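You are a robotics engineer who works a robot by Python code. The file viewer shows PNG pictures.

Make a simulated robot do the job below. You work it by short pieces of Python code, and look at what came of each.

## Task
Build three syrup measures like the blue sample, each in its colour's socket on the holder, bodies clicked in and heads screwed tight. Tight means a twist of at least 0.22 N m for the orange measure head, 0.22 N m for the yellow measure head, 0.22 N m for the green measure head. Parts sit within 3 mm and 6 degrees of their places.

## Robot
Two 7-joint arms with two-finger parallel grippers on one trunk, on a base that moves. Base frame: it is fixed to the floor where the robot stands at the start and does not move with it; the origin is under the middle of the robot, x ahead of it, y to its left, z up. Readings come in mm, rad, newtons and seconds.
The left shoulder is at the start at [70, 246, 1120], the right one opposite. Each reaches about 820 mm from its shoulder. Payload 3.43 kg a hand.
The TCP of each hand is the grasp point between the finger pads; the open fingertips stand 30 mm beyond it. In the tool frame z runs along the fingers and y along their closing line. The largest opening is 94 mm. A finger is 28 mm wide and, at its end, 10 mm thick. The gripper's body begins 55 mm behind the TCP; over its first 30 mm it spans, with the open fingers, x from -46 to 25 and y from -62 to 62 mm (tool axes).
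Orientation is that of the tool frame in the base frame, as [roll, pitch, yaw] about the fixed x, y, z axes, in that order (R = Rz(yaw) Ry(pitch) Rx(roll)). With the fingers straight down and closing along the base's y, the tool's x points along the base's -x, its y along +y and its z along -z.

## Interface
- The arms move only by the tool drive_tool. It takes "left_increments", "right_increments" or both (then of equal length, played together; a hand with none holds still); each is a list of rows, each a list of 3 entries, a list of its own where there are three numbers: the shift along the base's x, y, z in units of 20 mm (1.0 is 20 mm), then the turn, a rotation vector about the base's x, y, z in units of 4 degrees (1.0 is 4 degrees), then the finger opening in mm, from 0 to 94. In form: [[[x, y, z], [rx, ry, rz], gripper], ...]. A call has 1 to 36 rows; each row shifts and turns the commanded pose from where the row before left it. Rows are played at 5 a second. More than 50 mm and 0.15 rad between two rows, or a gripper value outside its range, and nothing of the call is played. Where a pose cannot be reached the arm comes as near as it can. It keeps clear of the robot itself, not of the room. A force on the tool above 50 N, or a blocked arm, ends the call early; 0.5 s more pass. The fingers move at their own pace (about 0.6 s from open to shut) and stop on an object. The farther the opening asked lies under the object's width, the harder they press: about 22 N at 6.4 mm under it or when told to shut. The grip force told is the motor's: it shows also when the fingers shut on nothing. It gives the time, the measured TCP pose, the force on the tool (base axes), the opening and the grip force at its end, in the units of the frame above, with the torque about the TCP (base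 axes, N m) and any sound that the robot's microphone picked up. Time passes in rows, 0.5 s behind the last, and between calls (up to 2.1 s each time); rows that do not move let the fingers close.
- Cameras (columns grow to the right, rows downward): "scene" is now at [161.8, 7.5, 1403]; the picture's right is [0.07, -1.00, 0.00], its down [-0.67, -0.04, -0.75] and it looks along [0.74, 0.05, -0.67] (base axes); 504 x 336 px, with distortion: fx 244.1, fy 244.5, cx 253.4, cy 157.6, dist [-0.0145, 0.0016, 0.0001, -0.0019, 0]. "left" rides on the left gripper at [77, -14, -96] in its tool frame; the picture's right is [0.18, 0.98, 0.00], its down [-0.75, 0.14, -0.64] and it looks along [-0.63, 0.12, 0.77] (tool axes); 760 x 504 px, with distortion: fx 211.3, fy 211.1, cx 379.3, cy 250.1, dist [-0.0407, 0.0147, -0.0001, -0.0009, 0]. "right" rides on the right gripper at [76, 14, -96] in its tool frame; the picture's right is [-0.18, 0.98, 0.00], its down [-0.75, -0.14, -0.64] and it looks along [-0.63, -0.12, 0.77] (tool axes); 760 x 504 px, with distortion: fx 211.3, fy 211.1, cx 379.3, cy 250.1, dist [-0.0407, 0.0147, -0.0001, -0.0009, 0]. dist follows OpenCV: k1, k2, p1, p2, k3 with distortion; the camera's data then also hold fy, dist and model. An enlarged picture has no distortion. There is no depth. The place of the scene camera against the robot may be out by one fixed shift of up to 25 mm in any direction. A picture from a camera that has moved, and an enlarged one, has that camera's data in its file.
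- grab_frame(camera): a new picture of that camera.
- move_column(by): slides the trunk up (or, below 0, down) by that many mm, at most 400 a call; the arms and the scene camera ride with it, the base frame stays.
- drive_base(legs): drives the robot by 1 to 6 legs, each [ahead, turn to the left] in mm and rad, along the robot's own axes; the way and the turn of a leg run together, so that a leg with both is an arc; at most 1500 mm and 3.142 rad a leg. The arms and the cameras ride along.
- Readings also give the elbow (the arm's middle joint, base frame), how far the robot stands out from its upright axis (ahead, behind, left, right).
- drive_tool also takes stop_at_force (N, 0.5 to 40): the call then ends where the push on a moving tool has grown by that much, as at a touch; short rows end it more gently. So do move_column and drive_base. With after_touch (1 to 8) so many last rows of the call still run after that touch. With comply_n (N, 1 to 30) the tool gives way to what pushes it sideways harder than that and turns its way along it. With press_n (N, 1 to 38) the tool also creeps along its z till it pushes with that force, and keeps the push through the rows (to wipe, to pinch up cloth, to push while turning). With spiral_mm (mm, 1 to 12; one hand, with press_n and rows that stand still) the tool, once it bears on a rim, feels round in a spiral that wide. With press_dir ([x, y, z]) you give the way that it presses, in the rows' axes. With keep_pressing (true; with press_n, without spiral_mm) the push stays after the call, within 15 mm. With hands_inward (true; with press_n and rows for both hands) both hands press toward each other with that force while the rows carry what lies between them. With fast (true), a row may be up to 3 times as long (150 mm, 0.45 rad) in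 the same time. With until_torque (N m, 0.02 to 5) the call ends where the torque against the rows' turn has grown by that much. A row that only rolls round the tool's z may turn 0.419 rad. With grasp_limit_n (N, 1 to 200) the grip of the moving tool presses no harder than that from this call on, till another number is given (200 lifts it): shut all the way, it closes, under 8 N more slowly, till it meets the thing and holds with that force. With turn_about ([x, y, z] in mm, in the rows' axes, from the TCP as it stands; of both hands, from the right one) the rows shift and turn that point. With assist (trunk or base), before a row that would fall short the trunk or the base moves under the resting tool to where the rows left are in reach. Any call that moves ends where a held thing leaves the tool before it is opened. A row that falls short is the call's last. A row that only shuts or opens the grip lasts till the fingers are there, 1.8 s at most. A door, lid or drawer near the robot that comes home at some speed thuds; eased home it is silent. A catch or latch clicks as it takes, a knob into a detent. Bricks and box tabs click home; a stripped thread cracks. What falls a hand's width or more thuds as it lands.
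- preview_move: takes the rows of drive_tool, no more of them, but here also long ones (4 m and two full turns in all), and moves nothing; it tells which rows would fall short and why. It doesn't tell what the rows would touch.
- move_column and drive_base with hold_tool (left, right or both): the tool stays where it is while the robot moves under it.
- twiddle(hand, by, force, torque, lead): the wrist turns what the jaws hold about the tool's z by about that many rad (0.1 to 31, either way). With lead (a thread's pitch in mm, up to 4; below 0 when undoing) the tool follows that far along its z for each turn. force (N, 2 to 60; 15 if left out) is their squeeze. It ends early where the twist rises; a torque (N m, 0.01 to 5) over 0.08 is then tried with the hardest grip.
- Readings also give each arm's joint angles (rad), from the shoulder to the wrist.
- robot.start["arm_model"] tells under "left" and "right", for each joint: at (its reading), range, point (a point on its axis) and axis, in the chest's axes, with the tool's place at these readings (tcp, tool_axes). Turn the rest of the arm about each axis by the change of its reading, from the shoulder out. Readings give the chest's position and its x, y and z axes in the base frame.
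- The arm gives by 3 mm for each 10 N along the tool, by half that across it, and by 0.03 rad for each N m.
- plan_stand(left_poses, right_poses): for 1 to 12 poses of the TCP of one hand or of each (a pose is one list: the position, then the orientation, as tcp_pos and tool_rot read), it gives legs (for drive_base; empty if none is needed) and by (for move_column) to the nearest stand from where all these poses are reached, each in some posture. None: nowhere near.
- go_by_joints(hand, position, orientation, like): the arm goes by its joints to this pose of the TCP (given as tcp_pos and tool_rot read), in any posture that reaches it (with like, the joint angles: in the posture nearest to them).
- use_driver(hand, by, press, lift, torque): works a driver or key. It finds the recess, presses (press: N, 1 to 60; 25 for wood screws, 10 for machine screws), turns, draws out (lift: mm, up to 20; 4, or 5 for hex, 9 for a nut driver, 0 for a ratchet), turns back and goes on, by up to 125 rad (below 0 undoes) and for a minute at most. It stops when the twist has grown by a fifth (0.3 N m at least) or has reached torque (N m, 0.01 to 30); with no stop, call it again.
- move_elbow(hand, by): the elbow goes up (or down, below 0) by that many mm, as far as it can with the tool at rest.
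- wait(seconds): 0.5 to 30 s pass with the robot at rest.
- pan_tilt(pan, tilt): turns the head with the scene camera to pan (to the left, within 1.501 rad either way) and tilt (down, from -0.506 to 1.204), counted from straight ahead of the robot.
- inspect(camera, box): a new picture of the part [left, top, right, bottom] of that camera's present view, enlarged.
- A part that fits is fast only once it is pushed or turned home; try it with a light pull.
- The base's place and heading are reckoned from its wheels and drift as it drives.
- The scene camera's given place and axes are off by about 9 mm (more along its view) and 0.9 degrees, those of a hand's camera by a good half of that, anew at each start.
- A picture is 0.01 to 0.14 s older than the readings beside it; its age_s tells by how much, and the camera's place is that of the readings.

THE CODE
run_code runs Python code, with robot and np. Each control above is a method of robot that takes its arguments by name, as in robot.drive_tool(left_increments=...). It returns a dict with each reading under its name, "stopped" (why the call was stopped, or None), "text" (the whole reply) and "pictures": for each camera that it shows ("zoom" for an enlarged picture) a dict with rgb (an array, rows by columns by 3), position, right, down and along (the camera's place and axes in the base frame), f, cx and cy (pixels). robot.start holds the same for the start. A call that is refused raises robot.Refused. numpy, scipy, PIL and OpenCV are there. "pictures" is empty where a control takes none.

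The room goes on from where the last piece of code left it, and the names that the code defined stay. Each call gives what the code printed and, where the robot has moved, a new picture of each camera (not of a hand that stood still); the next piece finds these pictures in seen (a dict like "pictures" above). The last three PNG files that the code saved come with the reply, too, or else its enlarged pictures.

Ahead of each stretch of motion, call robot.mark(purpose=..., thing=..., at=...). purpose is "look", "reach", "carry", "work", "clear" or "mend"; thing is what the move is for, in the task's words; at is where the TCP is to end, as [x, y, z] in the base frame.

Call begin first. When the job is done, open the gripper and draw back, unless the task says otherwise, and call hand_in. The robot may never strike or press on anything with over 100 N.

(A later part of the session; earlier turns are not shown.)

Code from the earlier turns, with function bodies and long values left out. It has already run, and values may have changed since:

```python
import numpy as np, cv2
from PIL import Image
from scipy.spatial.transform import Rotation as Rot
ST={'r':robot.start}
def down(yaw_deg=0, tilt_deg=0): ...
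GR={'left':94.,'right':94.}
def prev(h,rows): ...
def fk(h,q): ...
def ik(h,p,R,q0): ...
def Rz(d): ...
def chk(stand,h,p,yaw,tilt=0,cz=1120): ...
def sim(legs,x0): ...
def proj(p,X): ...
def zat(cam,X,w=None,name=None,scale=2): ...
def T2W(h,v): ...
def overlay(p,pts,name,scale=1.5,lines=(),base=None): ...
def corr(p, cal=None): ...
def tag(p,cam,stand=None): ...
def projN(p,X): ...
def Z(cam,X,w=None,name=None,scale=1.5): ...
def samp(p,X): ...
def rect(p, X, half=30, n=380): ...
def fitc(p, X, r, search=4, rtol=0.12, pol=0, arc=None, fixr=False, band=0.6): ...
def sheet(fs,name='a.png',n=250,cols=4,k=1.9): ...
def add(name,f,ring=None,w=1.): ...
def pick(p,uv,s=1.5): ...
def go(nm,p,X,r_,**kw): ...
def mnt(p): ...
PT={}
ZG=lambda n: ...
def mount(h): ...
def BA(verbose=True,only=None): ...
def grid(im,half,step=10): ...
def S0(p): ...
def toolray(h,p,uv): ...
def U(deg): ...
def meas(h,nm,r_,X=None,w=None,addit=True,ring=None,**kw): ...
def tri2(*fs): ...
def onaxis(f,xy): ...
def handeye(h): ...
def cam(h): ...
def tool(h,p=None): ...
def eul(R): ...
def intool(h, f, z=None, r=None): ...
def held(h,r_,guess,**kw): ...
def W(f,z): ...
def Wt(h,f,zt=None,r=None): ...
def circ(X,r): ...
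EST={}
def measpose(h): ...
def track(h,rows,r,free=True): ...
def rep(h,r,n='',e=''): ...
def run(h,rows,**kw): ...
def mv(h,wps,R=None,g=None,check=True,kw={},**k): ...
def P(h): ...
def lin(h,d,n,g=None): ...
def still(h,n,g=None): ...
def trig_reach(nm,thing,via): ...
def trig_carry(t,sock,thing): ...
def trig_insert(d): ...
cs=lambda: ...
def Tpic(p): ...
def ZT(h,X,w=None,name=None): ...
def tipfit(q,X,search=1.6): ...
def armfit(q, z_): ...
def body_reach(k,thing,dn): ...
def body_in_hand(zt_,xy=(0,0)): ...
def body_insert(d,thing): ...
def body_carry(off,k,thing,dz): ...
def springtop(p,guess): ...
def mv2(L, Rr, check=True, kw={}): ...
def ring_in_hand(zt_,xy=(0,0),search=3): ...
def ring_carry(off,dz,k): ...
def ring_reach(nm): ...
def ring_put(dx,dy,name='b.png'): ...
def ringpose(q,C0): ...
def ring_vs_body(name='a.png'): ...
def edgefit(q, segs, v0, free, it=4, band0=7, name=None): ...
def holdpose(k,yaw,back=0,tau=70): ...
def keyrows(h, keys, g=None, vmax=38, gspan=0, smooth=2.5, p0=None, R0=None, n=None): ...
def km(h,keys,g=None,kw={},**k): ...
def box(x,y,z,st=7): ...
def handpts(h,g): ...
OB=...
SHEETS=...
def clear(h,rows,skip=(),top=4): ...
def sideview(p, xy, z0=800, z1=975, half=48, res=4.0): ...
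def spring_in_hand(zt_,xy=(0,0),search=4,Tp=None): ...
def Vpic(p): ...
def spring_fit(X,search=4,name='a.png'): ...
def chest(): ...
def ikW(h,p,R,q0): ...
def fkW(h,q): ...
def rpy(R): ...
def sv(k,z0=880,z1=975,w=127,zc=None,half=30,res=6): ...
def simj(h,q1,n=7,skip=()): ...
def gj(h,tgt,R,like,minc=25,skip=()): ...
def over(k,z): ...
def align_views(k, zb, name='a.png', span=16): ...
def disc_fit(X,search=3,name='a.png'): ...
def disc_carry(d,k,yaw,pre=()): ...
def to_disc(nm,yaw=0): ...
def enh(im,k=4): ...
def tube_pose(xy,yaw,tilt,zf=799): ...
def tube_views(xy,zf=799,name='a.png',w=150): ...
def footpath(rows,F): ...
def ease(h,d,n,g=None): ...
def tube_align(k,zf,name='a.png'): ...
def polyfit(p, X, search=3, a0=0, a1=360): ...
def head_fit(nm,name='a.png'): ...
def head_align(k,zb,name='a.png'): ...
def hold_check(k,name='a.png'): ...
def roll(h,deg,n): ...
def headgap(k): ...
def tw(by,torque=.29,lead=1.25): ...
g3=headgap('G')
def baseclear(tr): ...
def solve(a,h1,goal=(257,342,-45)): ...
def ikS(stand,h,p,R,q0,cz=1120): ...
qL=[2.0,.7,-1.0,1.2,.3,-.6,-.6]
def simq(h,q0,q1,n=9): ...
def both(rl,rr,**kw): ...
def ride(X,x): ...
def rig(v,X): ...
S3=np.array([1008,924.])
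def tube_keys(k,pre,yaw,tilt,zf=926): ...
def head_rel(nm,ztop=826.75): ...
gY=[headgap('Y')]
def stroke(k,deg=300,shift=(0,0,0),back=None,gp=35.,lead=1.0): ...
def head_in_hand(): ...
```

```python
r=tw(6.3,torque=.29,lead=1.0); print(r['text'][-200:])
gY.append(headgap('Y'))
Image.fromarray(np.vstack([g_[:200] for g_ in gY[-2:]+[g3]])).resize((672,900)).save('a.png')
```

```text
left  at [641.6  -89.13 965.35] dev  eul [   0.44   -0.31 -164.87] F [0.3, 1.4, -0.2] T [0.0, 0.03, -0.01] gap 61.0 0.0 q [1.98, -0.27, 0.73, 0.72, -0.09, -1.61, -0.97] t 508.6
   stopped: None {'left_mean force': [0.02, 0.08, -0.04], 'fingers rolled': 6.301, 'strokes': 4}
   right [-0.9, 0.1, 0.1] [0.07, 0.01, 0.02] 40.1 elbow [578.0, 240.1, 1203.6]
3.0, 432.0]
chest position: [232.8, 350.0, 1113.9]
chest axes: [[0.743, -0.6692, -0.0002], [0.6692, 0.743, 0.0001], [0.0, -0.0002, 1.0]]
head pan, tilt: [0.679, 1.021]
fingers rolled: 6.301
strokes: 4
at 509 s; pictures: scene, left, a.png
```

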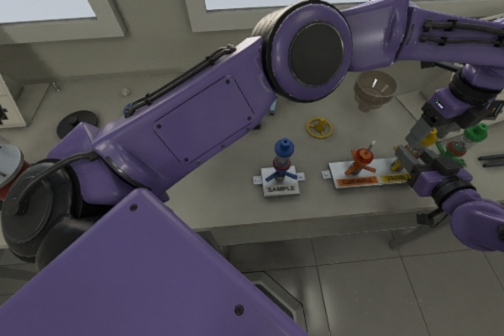

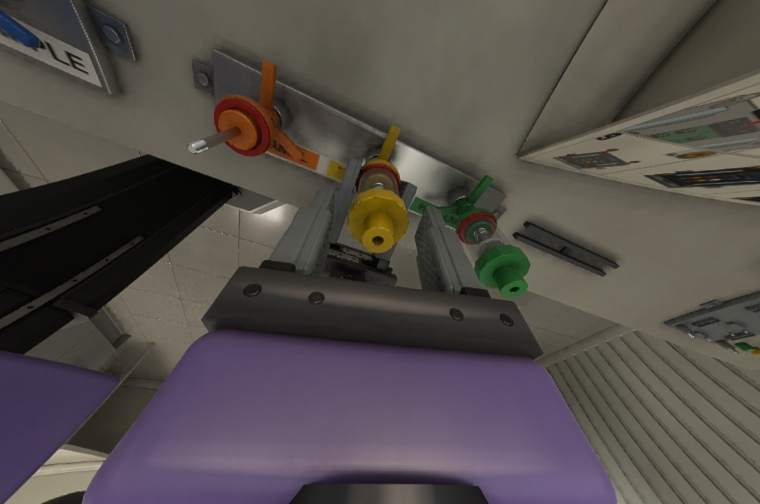

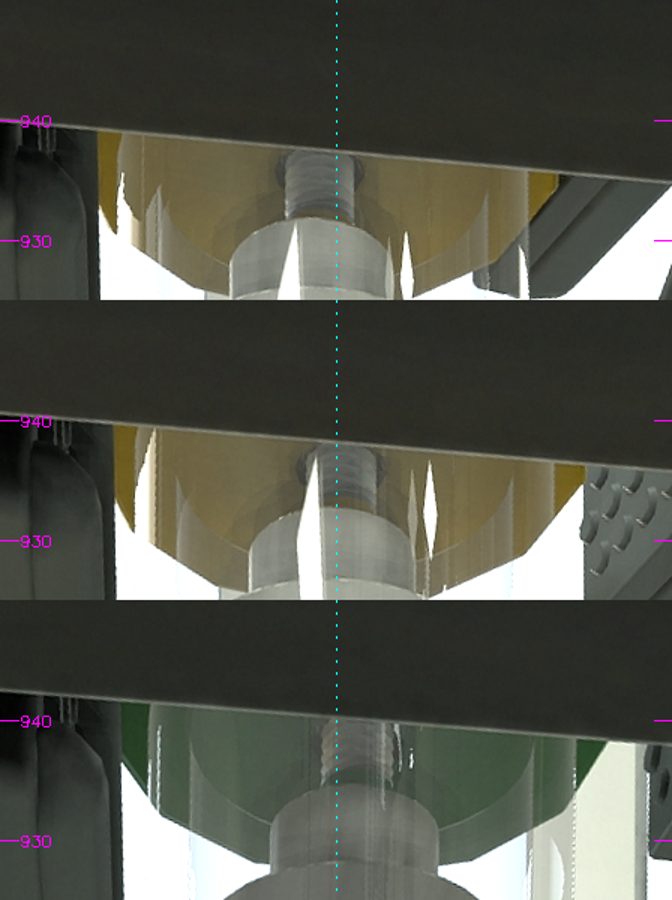

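```python
r=tw(4.5,torque=.29,lead=1.0); print(r['text'][-200:])
gY.append(headgap('Y'))
Image.fromarray(np.vstack([g_[:230] for g_ in gY[-2:]+[g3]])).resize((672,1035)).save('a.png')
```

```text
left  at [642.35 -89.31 963.92] dev  eul [  -0.15   -0.79 -116.54] F [-0.1, -0.7, 0.3] T [0.01, 0.01, 0.01] gap 61.3 0.1 q [2.04, -0.36, 0.49, 0.72, 0.18, -1.56, -0.24] t 535.0
   stopped: the twist at the wrist rose to the torque asked for {'left_mean force': [-0.06, -0.06, -0.1], 'fingers rolled': 2.862, 'strokes': 4}
   right [0.5, 0.5, -0.4] [-0.01, 0.0, -0.01] 40.6 elbow [557.6, 232.8, 1213.1]
[0.743, -0.6692, -0.0002], [0.6692, 0.743, 0.0001], [0.0001, -0.0002, 1.0]]
head pan, tilt: [0.679, 1.021]
fingers rolled: 2.862
strokes: 4
stopped: the twist at the wrist rose to the torque asked for
at 535 s; pictures: scene, left, a.png
```

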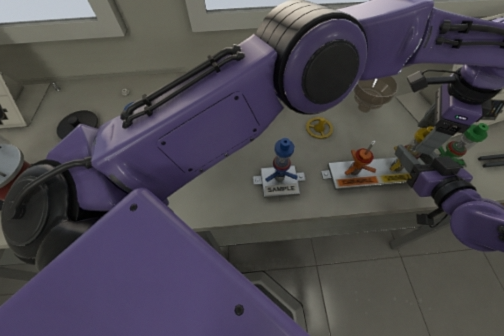

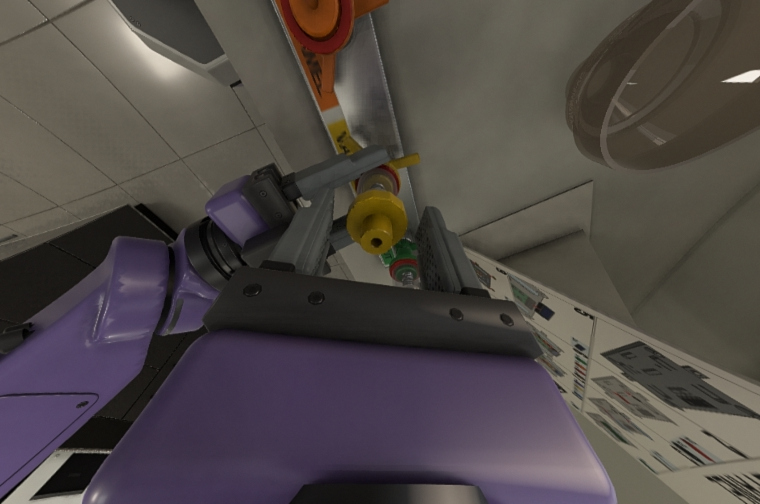

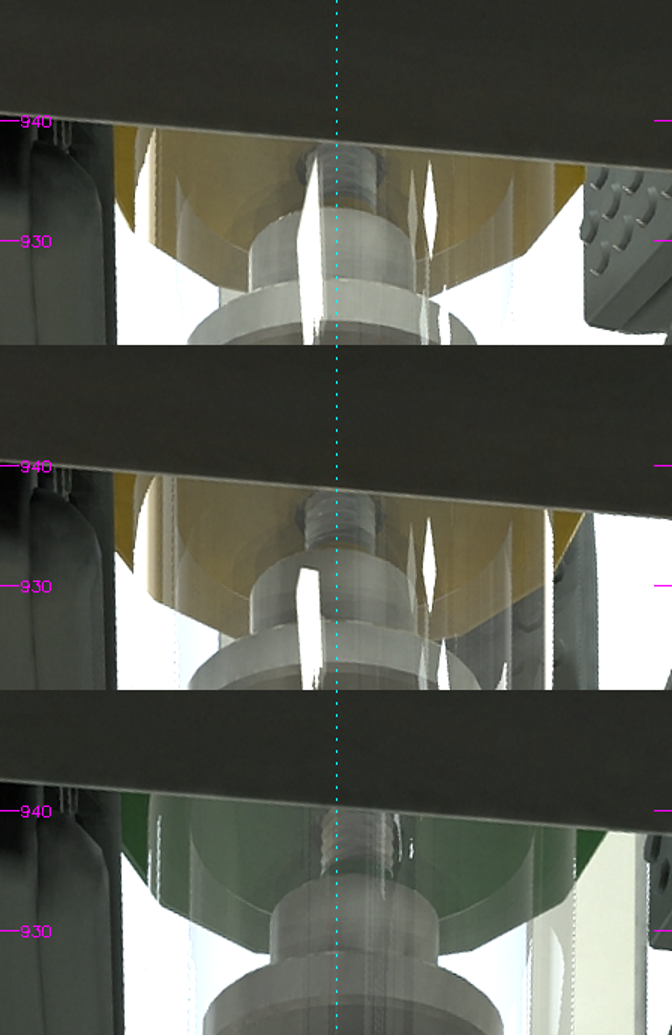

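```python
z=Z('left',np.r_[PT['sockY'][:2],838],w=200)
Image.fromarray(grid(rect(z,np.r_[PT['sockY'][:2],842],60,720),60,10)).save('a.png')
def simarm(h,rows,q=None,p0=None,R0=None,every=3,quiet=False):
    q=np.array(ST['r'][h+'_joint angles'] if q is None else q,float); p=EST[h][0] if p0 is None else p0; R=EST[h][1] if R0 is None else R0; out=[]
    for i,row in enumerate(rows):
        for s_ in range(2):
            p=p+np.array(row[0])*10; R=Rot.from_rotvec(np.radians(np.array(row[1])*2)).as_matrix()@R; q,e=ikW(h,p,R,q)
        out.append((q,e,fkW(h,q)[2]))
        if not quiet and (i%every==0 or i==len(rows)-1): print(i,p.round(),np.round(q,2),round(e,1),'elbow',out[-1][2][3].round())
    return out
g_,Rg_=tube_pose([984,812.5],22,15); p0=np.array([710,266,1059.]); R0=down(-38.1)
rows=keyrows('left',[([800,520,1030],down(-10,5)),(g_-Rg_[:,2]*110+[-10,-25,0],down(18,14)),(g_-Rg_[:,2]*35,Rg_)],52,p0=p0,R0=R0)
o=simarm('left',rows,[2.958,0.754,0.374,2.103,-0.377,-1.504,1.154],p0,R0)
print(ST['r']['chest position'])
```

```text
0 [ 712.  273. 1058.] [ 2.92  0.87  0.46  2.1  -0.42 -1.63  1.27] 0.0 elbow [ 644.  598. 1300.]
3 [ 744.  361. 1048.] [ 2.92  1.5   0.6   2.21 -0.49 -2.28  1.77] 0.0 elbow [ 666.  678. 1146.]
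6 [ 782.  468. 1036.] [ 2.46  1.89  1.18  2.2  -0.31 -2.81  2.06] 0.0 elbow [ 616.  718. 1057.]
9 [ 827.  568. 1018.] [ 2.35  2.07  1.33  2.05 -0.52 -2.81  1.85] 0.0 elbow [ 573.  736. 1030.]
12 [881. 664. 994.] [ 2.6   2.15  1.23  1.78 -0.86 -2.81  1.62] 0.0 elbow [576. 718. 993.]
15 [935. 759. 967.] [ 2.92  2.14  1.16  1.41 -1.47 -2.53  1.14] 0.0 elbow [609. 690. 981.]
18 [969. 805. 900.] [ 2.92  2.1   1.06  1.11 -1.79 -2.05  0.81] 0.0 elbow [616. 691. 990.]
19 [971. 807. 895.] [ 2.92  2.09  1.05  1.09 -1.8  -2.01  0.8 ] 0.0 elbow [616. 691. 991.]
[232.9, 349.9, 1113.9]
at 535 s; pictures: a.png
```

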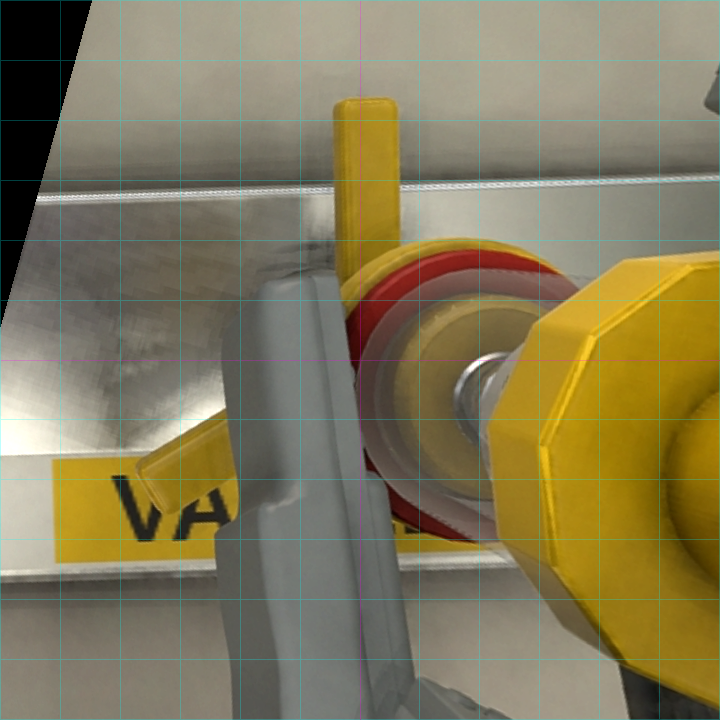

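```python
OB['rodY']=(*PT['sockY'][:2],23,964); OB['rodO']=(*PT['sockO'][:2],3,940); OB['spring3']=(*S3,7,824)
def linkclear(out,names=('grinder','sample2','rodY','rodG','rodO','funnel','tube3','lid')):
    best={}
    for i,(q,e,pts) in enumerate(out):
        Ls=np.vstack([np.linspace(pts[1],pts[3],10),np.linspace(pts[3],pts[5],12)])
        for n in names:
            if n not in OB: continue
            x,y,r_,zt=OB[n]; d=np.hypot(np.maximum(np.hypot(Ls[:,0]-x,Ls[:,1]-y)-r_,0),np.maximum(Ls[:,2]-zt,0)).min()-55
            if d<best.get(n,(1e9,))[0]: best[n]=(round(float(d)),i)
        for n,(a,b,c) in SHEETS.items():
            u=b-a;v=c-a; st_=np.clip(np.linalg.lstsq(np.c_[u,v],(Ls-a).T,rcond=None)[0].T,0,1); d=np.linalg.norm(Ls-a-st_@np.array([u,v]),axis=1).min()-55
            if d<best.get(n,(1e9,))[0]: best[n]=(round(float(d)),i)
    print('links',sorted(best.items(),key=lambda t:t[1][0])[:4],'max err',round(max(o[1] for o in out),1))
def spring_pose(xy,yaw,tilt,h=12.5): R=down(yaw,tilt); return np.r_[xy,799+h]-R@np.array([0,0,30]),R
for tl in (25,28,30,33):
    g,Rg=spring_pose(S3,38,tl); print(tl,g.round(),ikW('left',g,Rg,qL))
g,Rg=spring_pose(S3,38,30)
p,Rc_=EST['left']
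keys=[(p+[0,0,60],Rc_),(np.array([680,20,1045.]),down(-90)),(np.array([790,270,1045.]),down(-40,5)),(np.array([850,560,1020.]),down(5,15)),(np.array([915,790,945.]),down(32,27)),(g-Rg[:,2]*35,Rg)]
rows=keyrows('left',keys,34); print(len(rows)); clear('left',rows,top=7); o=simarm('left',rows); linkclear(o)
```

```text
25 [998. 916. 839.] (array([ 1.57,  1.33, -0.4 ,  0.34,  0.73, -0.97,  0.17]), np.float64(0.015997440499629017))
28 [997. 915. 838.] (array([ 1.97,  1.28, -0.7 ,  0.57,  0.62, -0.77,  0.06]), np.float64(0.0029081264687155655))
30 [996. 915. 837.] (array([ 2.06,  1.25, -0.79,  0.66,  0.64, -0.67, -0.01]), np.float64(0.0017181634640080616))
33 [995. 914. 837.] (array([ 2.15,  1.22, -0.87,  0.76,  0.67, -0.55, -0.11]), np.float64(0.0009299423979314527))
34
clearance [('rodY', (-7.2, 1)), ('other', (11.9, 0)), ('gsheet', (22.1, 33)), ('spring3', (24.9, 33)), ('wall', (32.9, 33)), ('table', (35.8, 33)), ('flangeY', (46.3, 0))]
0 [642. -89. 971.] [ 2.03 -0.35  0.51  0.69  0.16 -1.59 -0.22] 0.0 elbow [ 560.  234. 1210.]
3 [ 654.  -56. 1030.] [ 2.24 -0.25  0.53  0.9   0.22 -1.6  -0.1 ] 0.0 elbow [ 564.  266. 1266.]
6 [ 689.   40. 1044.] [ 2.54 -0.08  0.41  1.39  0.21 -1.38  0.07] 0.0 elbow [ 563.  336. 1336.]
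9 [ 733.  140. 1045.] [ 2.76  0.05  0.22  1.71  0.19 -1.2   0.17] 0.0 elbow [ 555.  400. 1371.]
12 [ 778.  243. 1045.] [ 2.92  0.11 -0.05  1.91  0.18 -1.09  0.22] 0.0 elbow [ 541.  448. 1388.]
15 [ 806.  349. 1038.] [ 2.92 -0.18 -0.49  2.06  0.63 -1.   -0.14] 0.0 elbow [ 491.  398. 1388.]
18 [ 829.  458. 1029.] [ 2.91 -0.1  -0.76  2.13  0.6  -0.86 -0.2 ] 0.0 elbow [ 508.  420. 1391.]
21 [ 852.  567. 1016.] [ 2.87  0.05 -1.    2.08  0.58 -0.74 -0.23] 0.0 elbow [ 545.  455. 1387.]
24 [881. 668. 985.] [ 2.82  0.29 -1.15  1.94  0.58 -0.57 -0.3 ] 0.0 elbow [ 593.  502. 1367.]
27 [910. 771. 950.] [ 2.78  0.56 -1.25  1.7   0.6  -0.46 -0.3 ] 0.0 elbow [ 636.  557. 1326.]
30 [954. 857. 900.] [ 2.63  0.89 -1.22  1.28  0.62 -0.49 -0.22] 0.0 elbow [ 677.  608. 1249.]
33 [982. 904. 868.] [ 2.42  1.13 -1.08  0.9   0.59 -0.6  -0.07] 0.0 elbow [ 689.  638. 1180.]
links [('gsheet', (70, 33)), ('wall', (93, 33)), ('grinder', (104, 33)), ('rodY', (142, 0))] max err 0.0
at 535 s; pictures: none, as the robot has not moved
```

```python
def poseclear(h,p,R,g,top=4,skip=()):
    e0,g0_=EST[h],GR[h]; EST[h]=(np.array(p,float),R); GR[h]=g
    try: return clear(h,still(h,1,g),skip=skip,top=top)
    finally: EST[h]=e0; GR[h]=g0_
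for y_ in(30,38,48,58,68):
    g,Rg=spring_pose(S3,y_,30); print(y_,ikW('left',g,Rg,qL))
    for bk in(0,35,80): poseclear('left',g-Rg[:,2]*bk,Rg,34,3,skip=('spring3',))
```

```text
30 (array([ 2.17,  1.3 , -0.8 ,  0.64,  0.64, -0.69, -0.21]), np.float64(0.0015012071882346029))
clearance [('table', (5.5, 0)), ('gsheet', (16.8, 0)), ('wall', (21.7, 0))]
clearance [('gsheet', (16.0, 0)), ('table', (35.8, 0)), ('wall', (37.1, 0))]
clearance [('gsheet', (19.6, 0)), ('wall', (56.9, 0)), ('table', (74.8, 0))]
38 (array([ 2.06,  1.25, -0.79,  0.66,  0.64, -0.67, -0.01]), np.float64(0.0017181634640080616))
clearance [('table', (5.5, 0)), ('wall', (18.9, 0)), ('gsheet', (22.1, 0))]
clearance [('gsheet', (22.1, 0)), ('wall', (32.9, 0)), ('table', (35.8, 0))]
clearance [('gsheet', (27.1, 0)), ('wall', (51.0, 0)), ('table', (74.8, 0))]
48 (array([ 1.9 ,  1.2 , -0.77,  0.63,  0.65, -0.7 ,  0.28]), np.float64(0.002349350554219587))
clearance [('table', (5.5, 0)), ('wall', (12.3, 0)), ('gsheet', (31.2, 0))]
clearance [('wall', (24.3, 0)), ('gsheet', (31.0, 0)), ('table', (35.8, 0))]
clearance [('gsheet', (37.4, 0)), ('wall', (39.9, 0)), ('table', (74.8, 0))]
58 (array([ 1.71,  1.17, -0.73,  0.54,  0.65, -0.8 ,  0.59]), np.float64(0.003889459054981209))
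clearance [('table', (5.5, 0)), ('wall', (6.7, 0)), ('lid', (37.0, 0))]
clearance [('wall', (16.4, 0)), ('table', (35.8, 0)), ('gsheet', (39.7, 0))]
clearance [('wall', (28.8, 0)), ('gsheet', (48.5, 0)), ('table', (74.8, 0))]
68 (array([ 1.31,  1.21, -0.52,  0.23,  0.73, -1.03,  0.97]), np.float64(0.05306140077970712))
clearance [('wall', (2.3, 0)), ('table', (5.5, 0)), ('gsheet', (46.7, 0))]
clearance [('wall', (9.3, 0)), ('table', (35.8, 0)), ('gsheet', (49.7, 0))]
clearance [('wall', (18.3, 0)), ('gsheet', (59.6, 0)), ('table', (74.8, 0))]
at 535 s; pictures: none, as the robot has not moved
```

```python
SHEETS['wall']=(np.array([1120.,-400,799]),np.array([1070.,1400,799]),np.array([1120.,-400,1600]))
SHEETS['frame']=(np.array([1085.,-400,940]),np.array([1035.,1400,940]),np.array([1085.,-400,1600]))
g,Rg=spring_pose(S3,44,30)
p,Rc_=EST['left']
keys=[(p+[0,0,68],Rc_),(np.array([680,20,1048.]),down(-90)),(np.array([790,270,1045.]),down(-40,5)),(np.array([850,560,1020.]),down(8,15)),(np.array([920,780,945.]),down(38,27)),(g-Rg[:,2]*75,Rg),(g-Rg[:,2]*35,Rg)]
rl=keyrows('left',keys,34,gspan=.3); n=len(rl)
pR,RR=EST['right']; tgO,RO=holdpose('O',1.6,85); tgO=tgO+[0,.6,0]
kR=[(pR-RR[:,2]*82,RR),(tgO+[-6,-40,2],RO),(tgO,RO)]
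rr=still('right',2,60)+keyrows('right',kR,60,vmax=22); rr=rr+still('right',n-len(rr),60)
print(n); print(robot.preview_move(left_increments=rl,right_increments=rr)['text'])
clear('left',rl,top=7); clear('right',rr,top=7); linkclear(simarm('left',rl,quiet=True)); o=simarm('right',rr[:14])
```

```text
34
every row is in reach
clearance [('rodY', (6.4, 0)), ('other', (11.9, 0)), ('frame', (22.8, 33)), ('spring3', (24.9, 33)), ('gsheet', (27.5, 32)), ('table', (35.8, 33)), ('flangeY', (46.3, 0))]
clearance [('rodY', (7.0, 3)), ('flangeY', (8.3, 3)), ('other', (11.2, 0)), ('trigY', (19.0, 0)), ('table', (24.8, 1)), ('trigO', (35.4, 1)), ('trigG', (36.3, 0))]
links [('gsheet', (76, 33)), ('frame', (79, 33)), ('grinder', (114, 33)), ('wall', (114, 33))] max err 0.0
0 [624. -90. 890.] [ 2.04  0.44  0.49  1.86 -0.98  0.68 -0.47] 0.0 elbow [ 231. -131. 1211.]
3 [609. -90. 895.] [ 2.08  0.48  0.47  1.92 -0.99  0.69 -0.49] 0.0 elbow [ 218. -134. 1218.]
6 [554. -87. 915.] [ 2.23  0.63  0.37  2.12 -1.03  0.7  -0.54] 0.0 elbow [ 166. -139. 1238.]
9 [536. -33. 919.] [ 2.27  0.55  0.36  2.29 -0.89  0.87 -0.73] 0.0 elbow [ 181. -127. 1255.]
12 [538.  20. 918.] [ 2.24  0.42  0.44  2.37 -0.76  1.04 -0.87] 0.0 elbow [ 218. -112. 1259.]
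13 [539.  23. 918.] [ 2.23  0.41  0.45  2.37 -0.75  1.05 -0.87] 0.0 elbow [ 221. -111. 1259.]
at 535 s; pictures: scene
```

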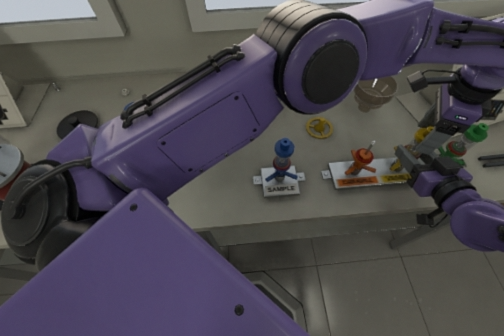

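```python
robot.mark(purpose='reach',thing='spring for the orange measure',at=g.tolist())
r=both(rl,rr)
z=Z('left',np.r_[S3,812]); Image.fromarray(np.clip(z['rgb']*1.7,0,255).astype(np.uint8)).save('b.png')
Image.fromarray(np.hstack([sv(k_,820,975,w=330,half=50,res=4) for k_ in 'OY'])).save('a.png')
```

```text
left 34 at [984.96 901.91 868.52] dev [0.85 1.21 1.82] eul [  0.   -30.    44.06] F [0.3, -0.6, 0.6] T [0.02, -0.02, 0.0] gap 34.2 0.1 q [2.18, 1.07, -1.07, 0.89, 0.83, -0.65, 0.01] t 542.5
right 34 at [538.27  22.91 917.66] dev [-1.41 -1.29  0.21] eul [  0.25 -69.97   1.43] F [0.5, -0.2, 0.1] T [0.01, -0.02, 0.03] gap 60.3 0.0 q [2.24, 0.41, 0.44, 2.37, -0.76, 1.04, -0.86] t 542.5
elbows [703.8, 612.0, 1169.4] [222.9, -109.5, 1260.3] [498.0, 272.0, 943.0, 421.0]
at 542 s; pictures: scene, right, left, b.png, a.png
```

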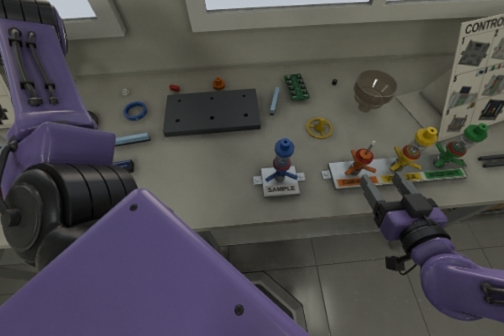

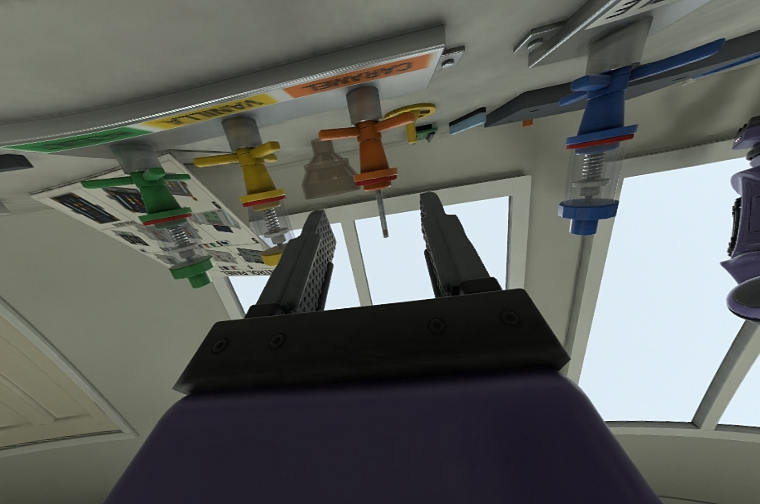

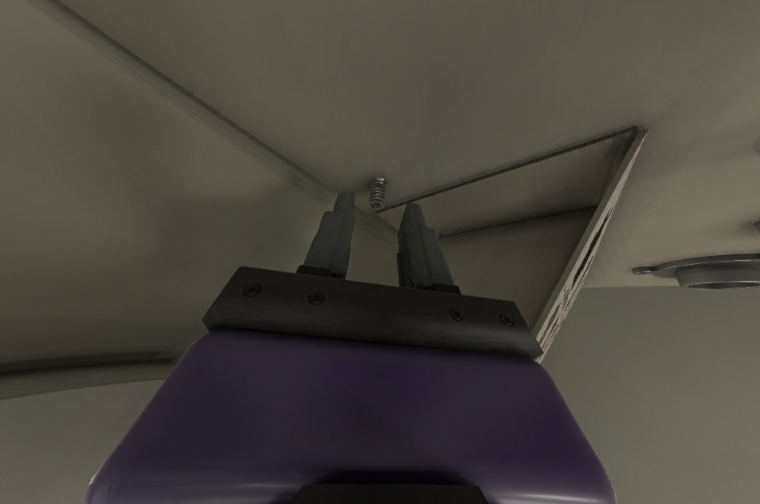

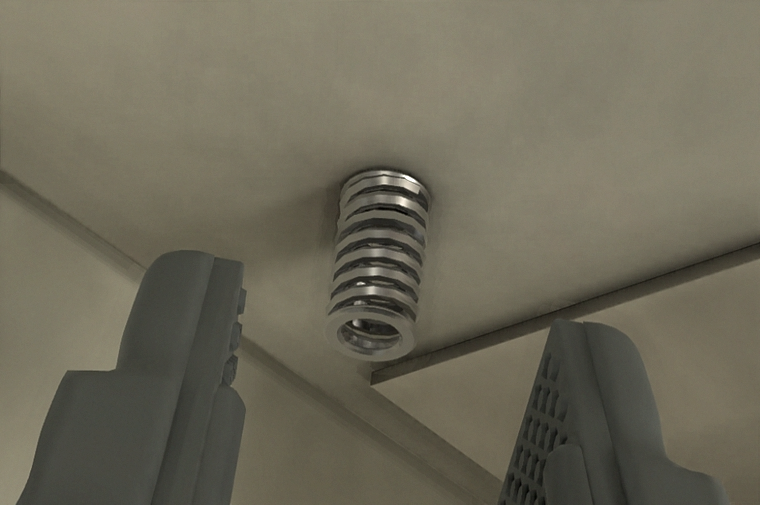

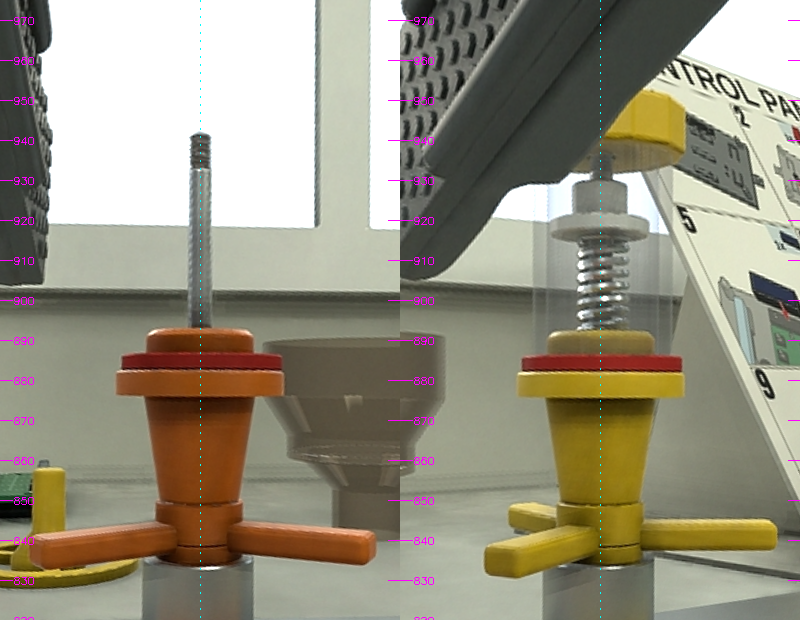

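```python
pt,R=tool('left',z)
a=fitc(z,np.r_[S3,823],4.3,search=4,rtol=.1,band=.3); b=fitc(z,a['X'],6.1,search=1,rtol=.08,band=.3); c=fitc(z,np.r_[a['X'][:2],799],6.3,search=2.5,fixr=True,arc=(44+110,44+250),band=.3)
for f_ in(a,b,c): print(f_['X'],round(f_['r'],2),round(f_['inl'],2))
sheet([('in',a),('out',b),('foot',c)],'a.png',n=300,k=2.0); print(pt,P('left'))
ims=[]
for nm,xy in(('G',PT['sockG'][:2]),('S',np.array(OB['sample2'][:2]))):
    p_=Z('right',np.r_[xy,925],w=150); ims.append(sideview(p_,xy,870,975,32,7))
Image.fromarray(np.hstack(ims)).save('b.png')
```

```text
[1010.02  926.34  823.  ] 3.94 0.76
[1010.5   926.84  823.  ] 6.21 0.87
[1010.94  927.44  799.  ] 6.3 0.78
[985.34 902.87 869.22] [984.96 901.91 868.52]
at 542 s; pictures: a.png, b.png
```

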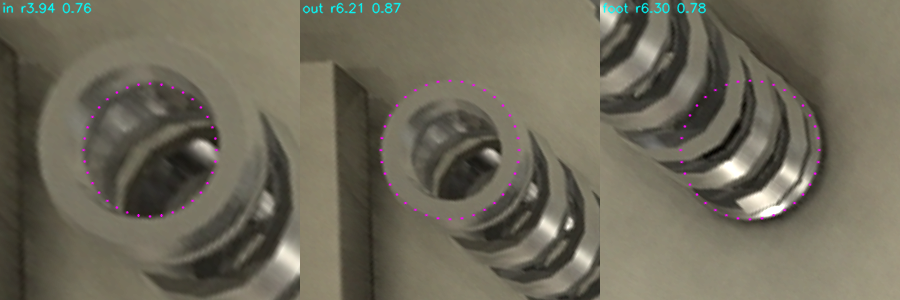

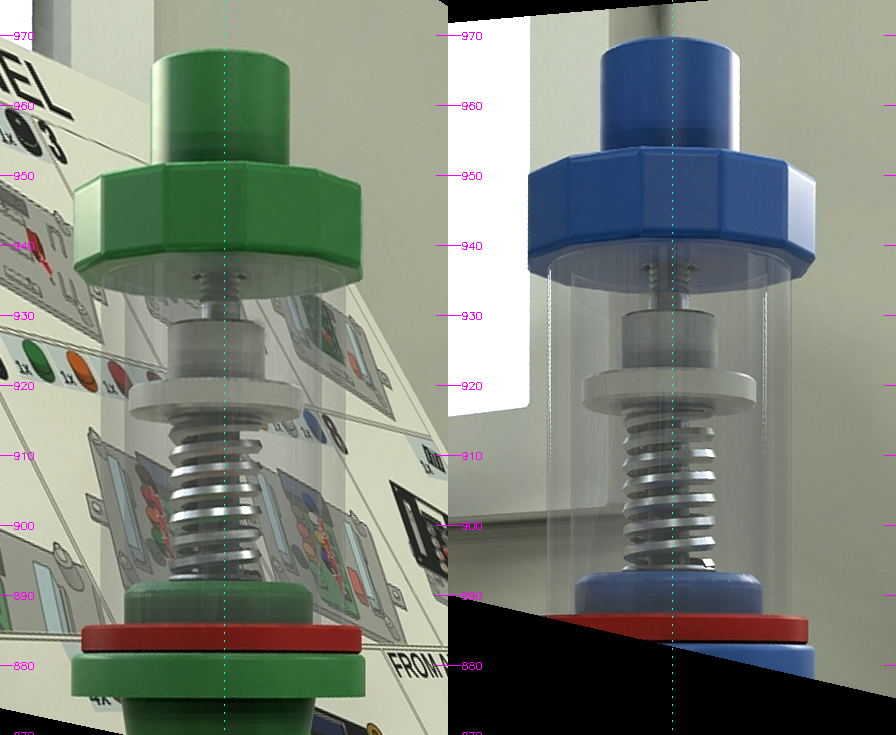

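```python
S3=np.array([1010.6,927.0]); g,Rg=spring_pose(S3,44,30); d=g-pt; print(d)
poseclear('left',P('left')+d,Rg,34,4,skip=('spring3',))
rows=ease('left',d,5)+still('left',3,6); prev('left',rows)
r=run('left',rows)
z=Z('left',np.r_[S3,812]); pt,R=tool('left',z); Image.fromarray(np.clip(z['rgb']*1.7,0,255).astype(np.uint8)).save('b.png')
c=fitc(z,np.r_[S3,799],6.3,search=2.5,fixr=True,arc=(44+110,44+250),band=.3); b=fitc(z,np.r_[S3,823],6.15,search=2,rtol=.05,band=.3); print(c['X'],c['inl'],b['X'],b['r'],b['inl'],pt)
```

```text
[ 14.47  13.71 -31.74]
clearance [('table', (4.8, 0)), ('frame', (14.1, 0)), ('gsheet', (26.7, 0)), ('lid', (30.9, 0))]
every row is in reach
left 8 at [999.17 915.85 836.37] dev [-0.64  0.58 -1.02] eul [  0.02 -30.    44.04] F [0.4, -0.2, 0.2] T [-0.04, -0.02, -0.03] gap 12.8 13.1 q [1.86, 1.21, -0.77, 0.61, 0.76, -0.72, 0.14] t 544.8
   stopped: None {'left_mean force': [0.32, -0.17, 0.47]}
[1010.07  926.95  799.  ] 0.9 [1009.46  926.48  823.  ] 6.150061323265452 0.525 [998.28 915.71 835.92]
at 545 s; pictures: scene, left, b.png
```

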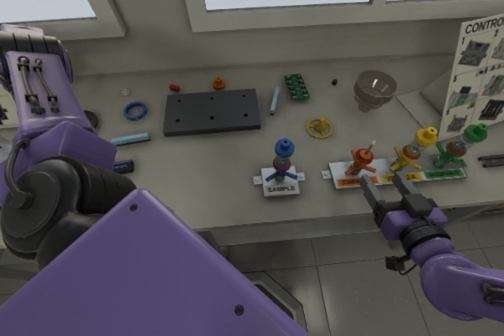

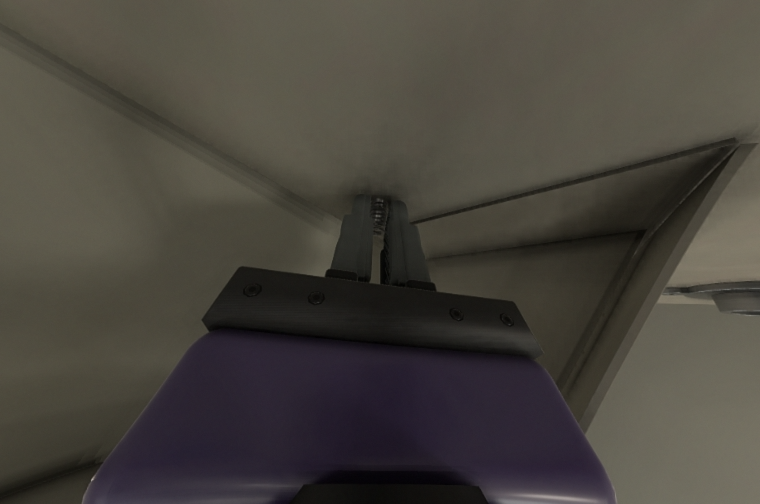

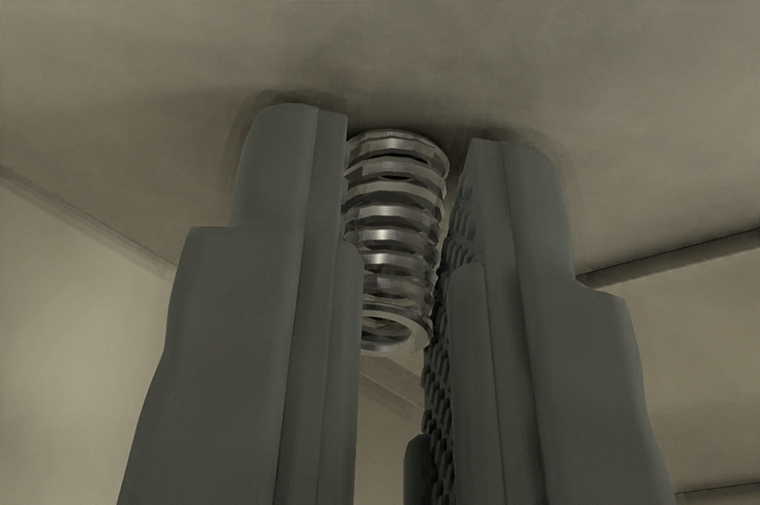

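```python
SF=R.T@(np.array([1009.9,926.8,799])-pt); print(SF); OB.pop('spring3',None)
Rp=down(-120,30); tg=over('O',946)+[.5,.3,0]-Rp@SF; p,Rc_=EST['left']
keys=[(p-Rc_[:,2]*70+[0,0,6],Rc_),(np.array([915,770,950.]),down(36,28)),(np.array([850,550,1015.]),down(2,22)),(np.array([790,280,1030.]),down(-55,22)),(np.array([715,100,1020.]),down(-108,28)),(tg+[6,8,18],Rp),(tg,Rp)]
rows=keyrows('left',keys); print(len(rows),tg); clear('left',rows,top=7); prev('left',rows); o=simarm('left',rows,every=5); linkclear(o)
print(np.round(footpath(rows,SF)[-6:]-np.r_[PT['sockO'][:2],0],1))
poseclear('left',tg-[0,0,55],Rp,12.8,7); poseclear('left',tg-[0,0,55],Rp,30,7); print(ikW('left',tg-[0,0,55],Rp,o[-1][0]))
```

```text
[ 4.53 -0.21 40.01]
32 [646.1   39.71 982.91]
clearance [('table', (6.5, 0)), ('rodO', (14.4, 31)), ('frame', (14.7, 0)), ('gsheet', (26.1, 1)), ('lid', (32.5, 0)), ('wall', (43.5, 0)), ('flangeO', (58.9, 31))]
every row is in reach
0 [997. 914. 843.] [ 1.94  1.18 -0.85  0.67  0.77 -0.7   0.12] 0.0 elbow [ 701.  632. 1128.]
5 [933. 806. 936.] [ 2.56  0.63 -1.25  1.55  0.86 -0.48 -0.29] 0.0 elbow [ 674.  544. 1291.]
10 [875. 636. 990.] [ 2.8   0.18 -1.12  2.05  0.78 -0.49 -0.49] 0.0 elbow [ 581.  472. 1374.]
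15 [ 830.  458. 1020.] [ 2.92 -0.15 -0.81  2.26  0.92 -0.67 -0.71] 0.0 elbow [ 497.  413. 1392.]
20 [ 788.  281. 1029.] [ 2.92 -0.31 -0.44  2.18  1.16 -0.88 -0.99] 0.0 elbow [ 463.  370. 1380.]
25 [ 735.  148. 1023.] [ 2.84 -0.22 -0.14  1.97  1.17 -0.96 -1.31] 0.0 elbow [ 495.  367. 1376.]
30 [649.  43. 988.] [ 2.67 -0.26  0.12  1.79  1.19 -0.97 -1.5 ] 0.0 elbow [ 513.  326. 1349.]
31 [646.  40. 983.] [ 2.65 -0.26  0.12  1.78  1.19 -0.96 -1.51] 0.0 elbow [ 513.  323. 1347.]
links [('gsheet', (60, 0)), ('frame', (67, 0)), ('grinder', (101, 0)), ('wall', (102, 0))] max err 0.0
[[ 83.9  84.2 983.5]
 [ 65.4  58.8 979.8]
 [ 40.   34.6 973.2]
 [ 16.6  15.1 961.5]
 [  3.2   3.3 951.2]
 [  0.5   0.3 946. ]]
clearance [('rodO', (2.9, 0)), ('flangeO', (3.9, 0)), ('sample2', (38.7, 0)), ('trigO', (47.9, 0)), ('other', (53.4, 0)), ('rodY', (74.3, 0)), ('flangeY', (79.1, 0))]
clearance [('flangeO', (3.9, 0)), ('rodO', (11.5, 0)), ('sample2', (38.7, 0)), ('other', (45.2, 0)), ('trigO', (47.9, 0)), ('rodY', (70.8, 0)), ('flangeY', (75.6, 0))]
(array([ 2.53, -0.26,  0.13,  1.79,  1.23, -0.84, -1.66]), np.float64(0.0001676096379229476))
at 545 s; pictures: scene
```

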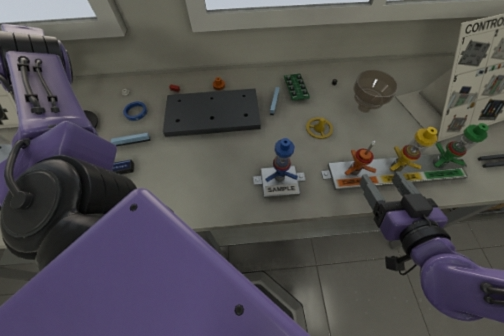

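```python
def align2(k,zb,name='a.png',span=16):
    # as align_views, for a leaning left hand
    xy=PT['sock'+k][:2]; p_=Z('right',np.r_[xy,zb-3]); res=288/span
    a=sideview(p_,xy,zb-18,zb+14,span,res)
    z=Z('left',np.r_[xy,zb]); pt,R=tool('left',z); q=Tpic(z); Fv=np.diag([-1.,1,-1])@R.T
    c=Fv@(np.r_[xy,zb]-pt); c[1]=0; up=Fv@[0,0,1]
    yy,zz=np.meshgrid(np.arange(span,-span,-1/res),np.arange(22,-42,-2/res))
    b=np.clip(np.nan_to_num(samp(q,c+yy[...,None]*[0,1,0]+zz[...,None]*up))*1.7,0,255).astype(np.uint8).copy()
    for y in range(0,b.shape[0],8): b[y:y+2,288]=(0,255,255)
    h=min(a.shape[0],b.shape[0]); Image.fromarray(np.hstack([a[:h,:576],b[:h,:576]])).save(name)
    dd=xy-p_['position'][:2]; dd/=np.linalg.norm(dd); AV=np.array([[dd[1],-dd[0]],-R[:2,1]]); print('px/mm',res,'| right of the two views',np.round(AV,2).tolist()); return AV
robot.mark(purpose='carry',thing='spring for the orange measure',at=(tg-[0,0,55]).tolist())
r=km('left',keys)
AV=align2('O',946)
```

```text
left 32 at [645.75  38.79 983.63] dev [-0.89 -2.3   1.79] eul [  -0.06  -30.03 -119.94] F [0.1, -0.2, -0.3] T [0.05, -0.01, 0.01] gap 12.8 13.2 q [2.63, -0.13, 0.22, 1.78, 0.97, -0.86, -1.43] t 551.6
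   elbow [542.5, 342.6, 1351.0]
px/mm 18.0 | right of the two views [[-0.04, -1.0], [-0.87, 0.5]]
at 552 s; pictures: scene, left, a.png
```

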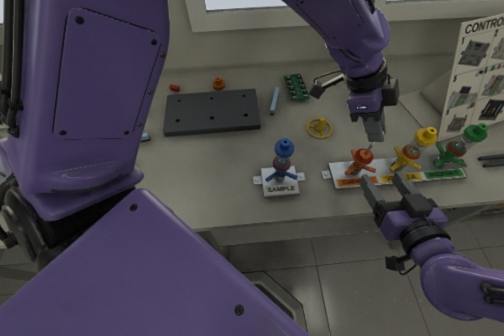

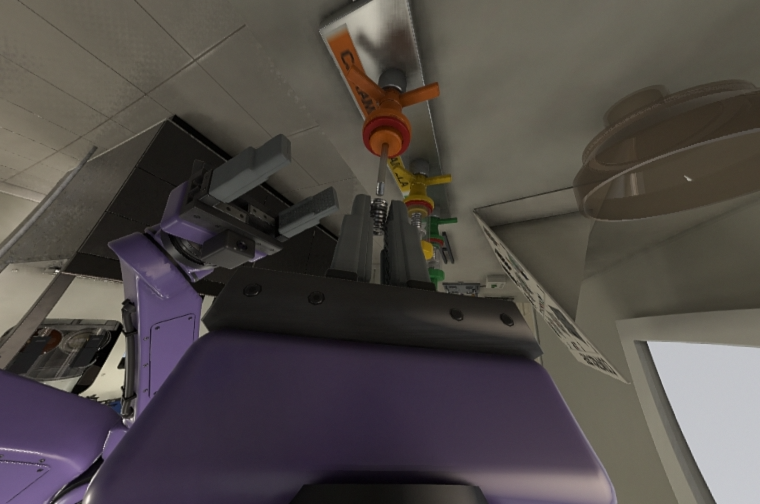

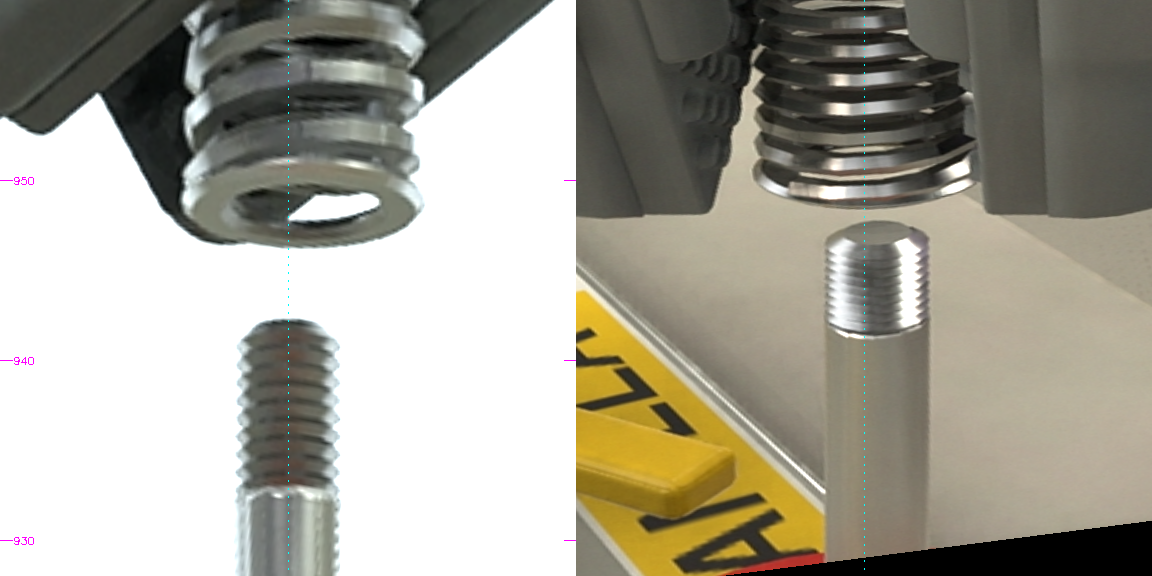

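```python
d=np.linalg.solve(AV,[-.75,.7]); print(d)
r=run('left',lin('left',np.r_[d,-1.5],1)+lin('left',[0,0,-10.5],4),stop_at_force=4)
AV=align2('O',936)
```

```text
[-0.37  0.77]
left 5 at [645.6   39.35 971.05] dev [ 0.55 -0.52 -1.46] eul [  -0.12  -30.05 -119.88] F [0.2, -1.2, 0.1] T [0.01, 0.0, 0.01] gap 12.8 12.6 q [2.6, -0.12, 0.22, 1.79, 0.97, -0.82, -1.46] t 553.2
px/mm 18.0 | right of the two views [[-0.04, -1.0], [-0.87, 0.5]]
at 553 s; pictures: scene, left, a.png
```

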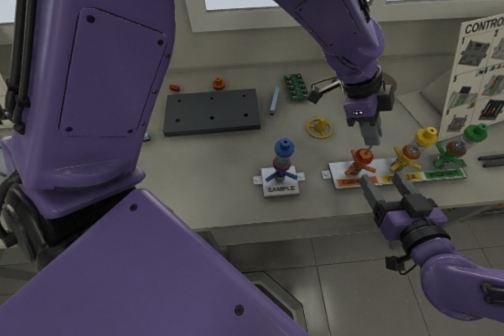

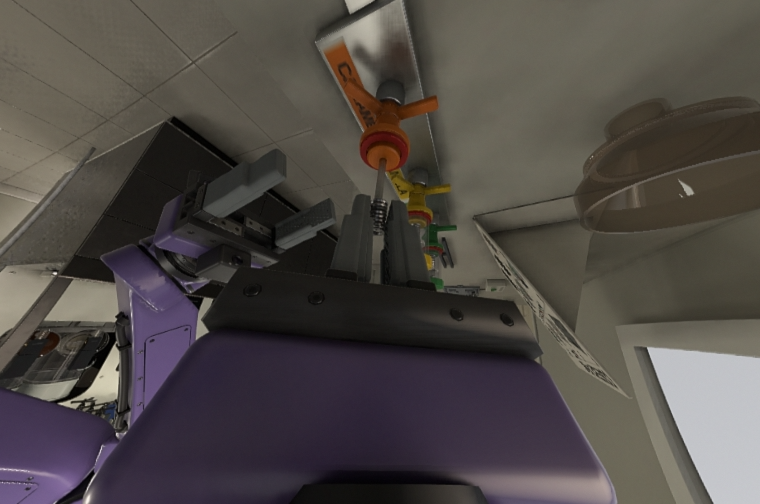

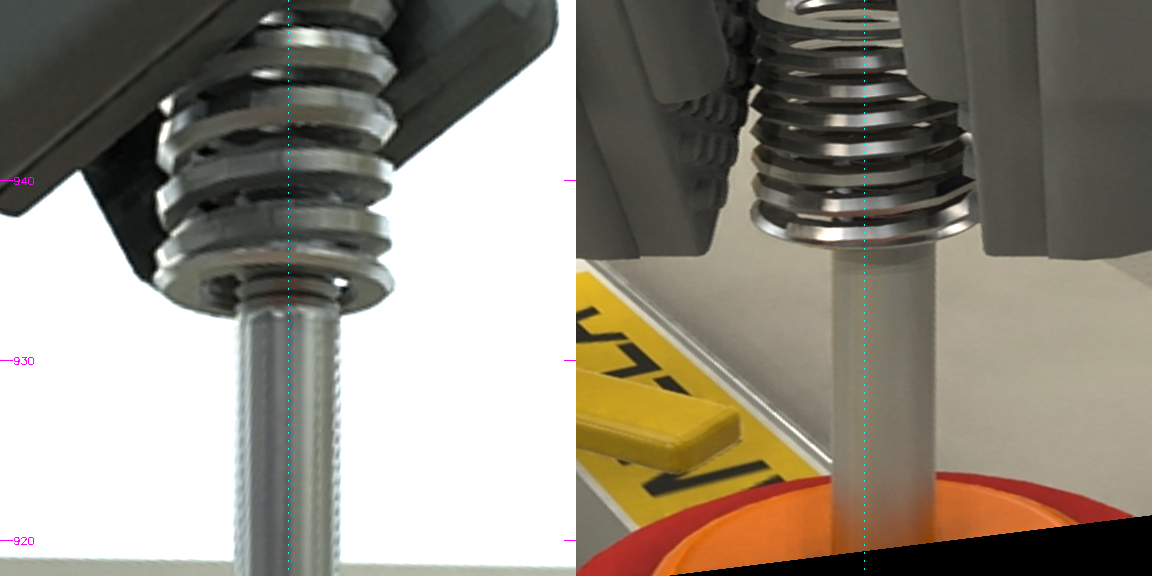

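```python
d=np.linalg.solve(AV,[.75,1.0]); print(d)
r=run('left',lin('left',np.r_[d,0],2))
AV=align2('O',936)
```

```text
[-1.55 -0.69]
left 2 at [644.49  39.1  970.95] dev [ 1.11  1.1  -0.23] eul [  -0.14  -30.07 -119.85] F [-0.1, -0.2, 0.2] T [0.0, 0.02, 0.02] gap 12.8 13.7 q [2.61, -0.12, 0.22, 1.79, 0.97, -0.82, -1.46] t 554.1
px/mm 18.0 | right of the two views [[-0.04, -1.0], [-0.87, 0.5]]
at 554 s; pictures: scene, a.png
```

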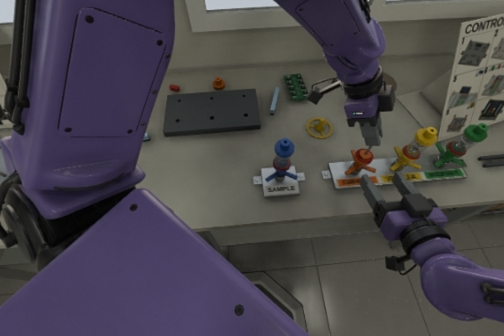

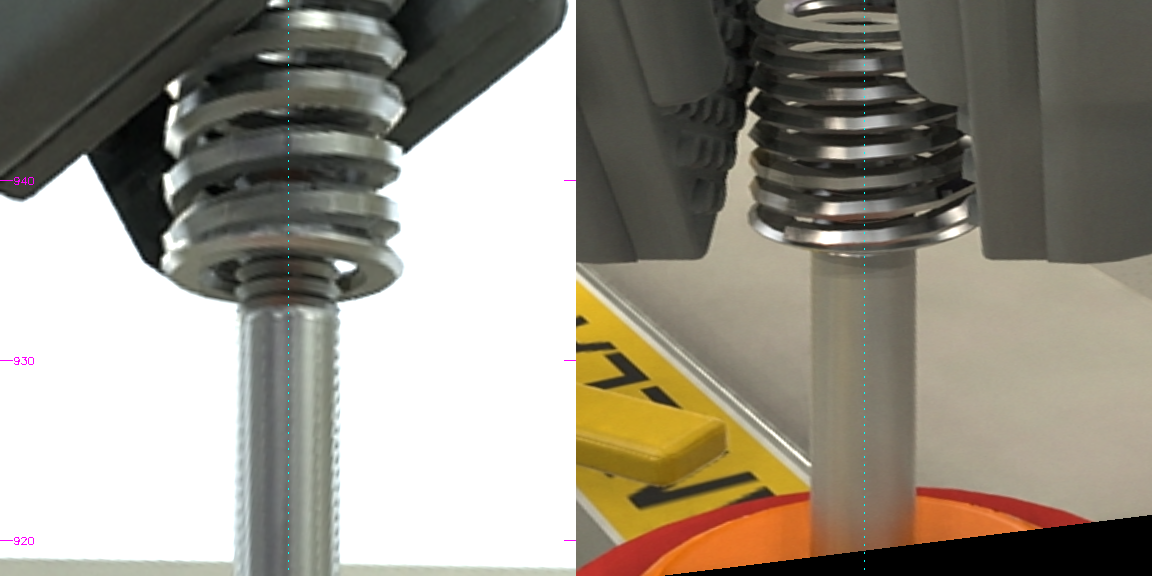

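```python
r=run('left',lin('left',[.2,-.45,-3],1)+lin('left',[0,0,-38.5],9),stop_at_force=5)
AV=align2('O',897)
```

```text
left 10 at [644.79  38.86 928.86] dev [ 0.23  0.53 -1.49] eul [  -0.16  -30.08 -119.83] F [0.1, 0.2, -0.7] T [0.01, -0.01, -0.01] gap 12.8 12.8 q [2.51, -0.12, 0.22, 1.79, 0.99, -0.72, -1.58] t 556.5
px/mm 18.0 | right of the two views [[-0.04, -1.0], [-0.87, 0.5]]
at 557 s; pictures: scene, left, a.png
```

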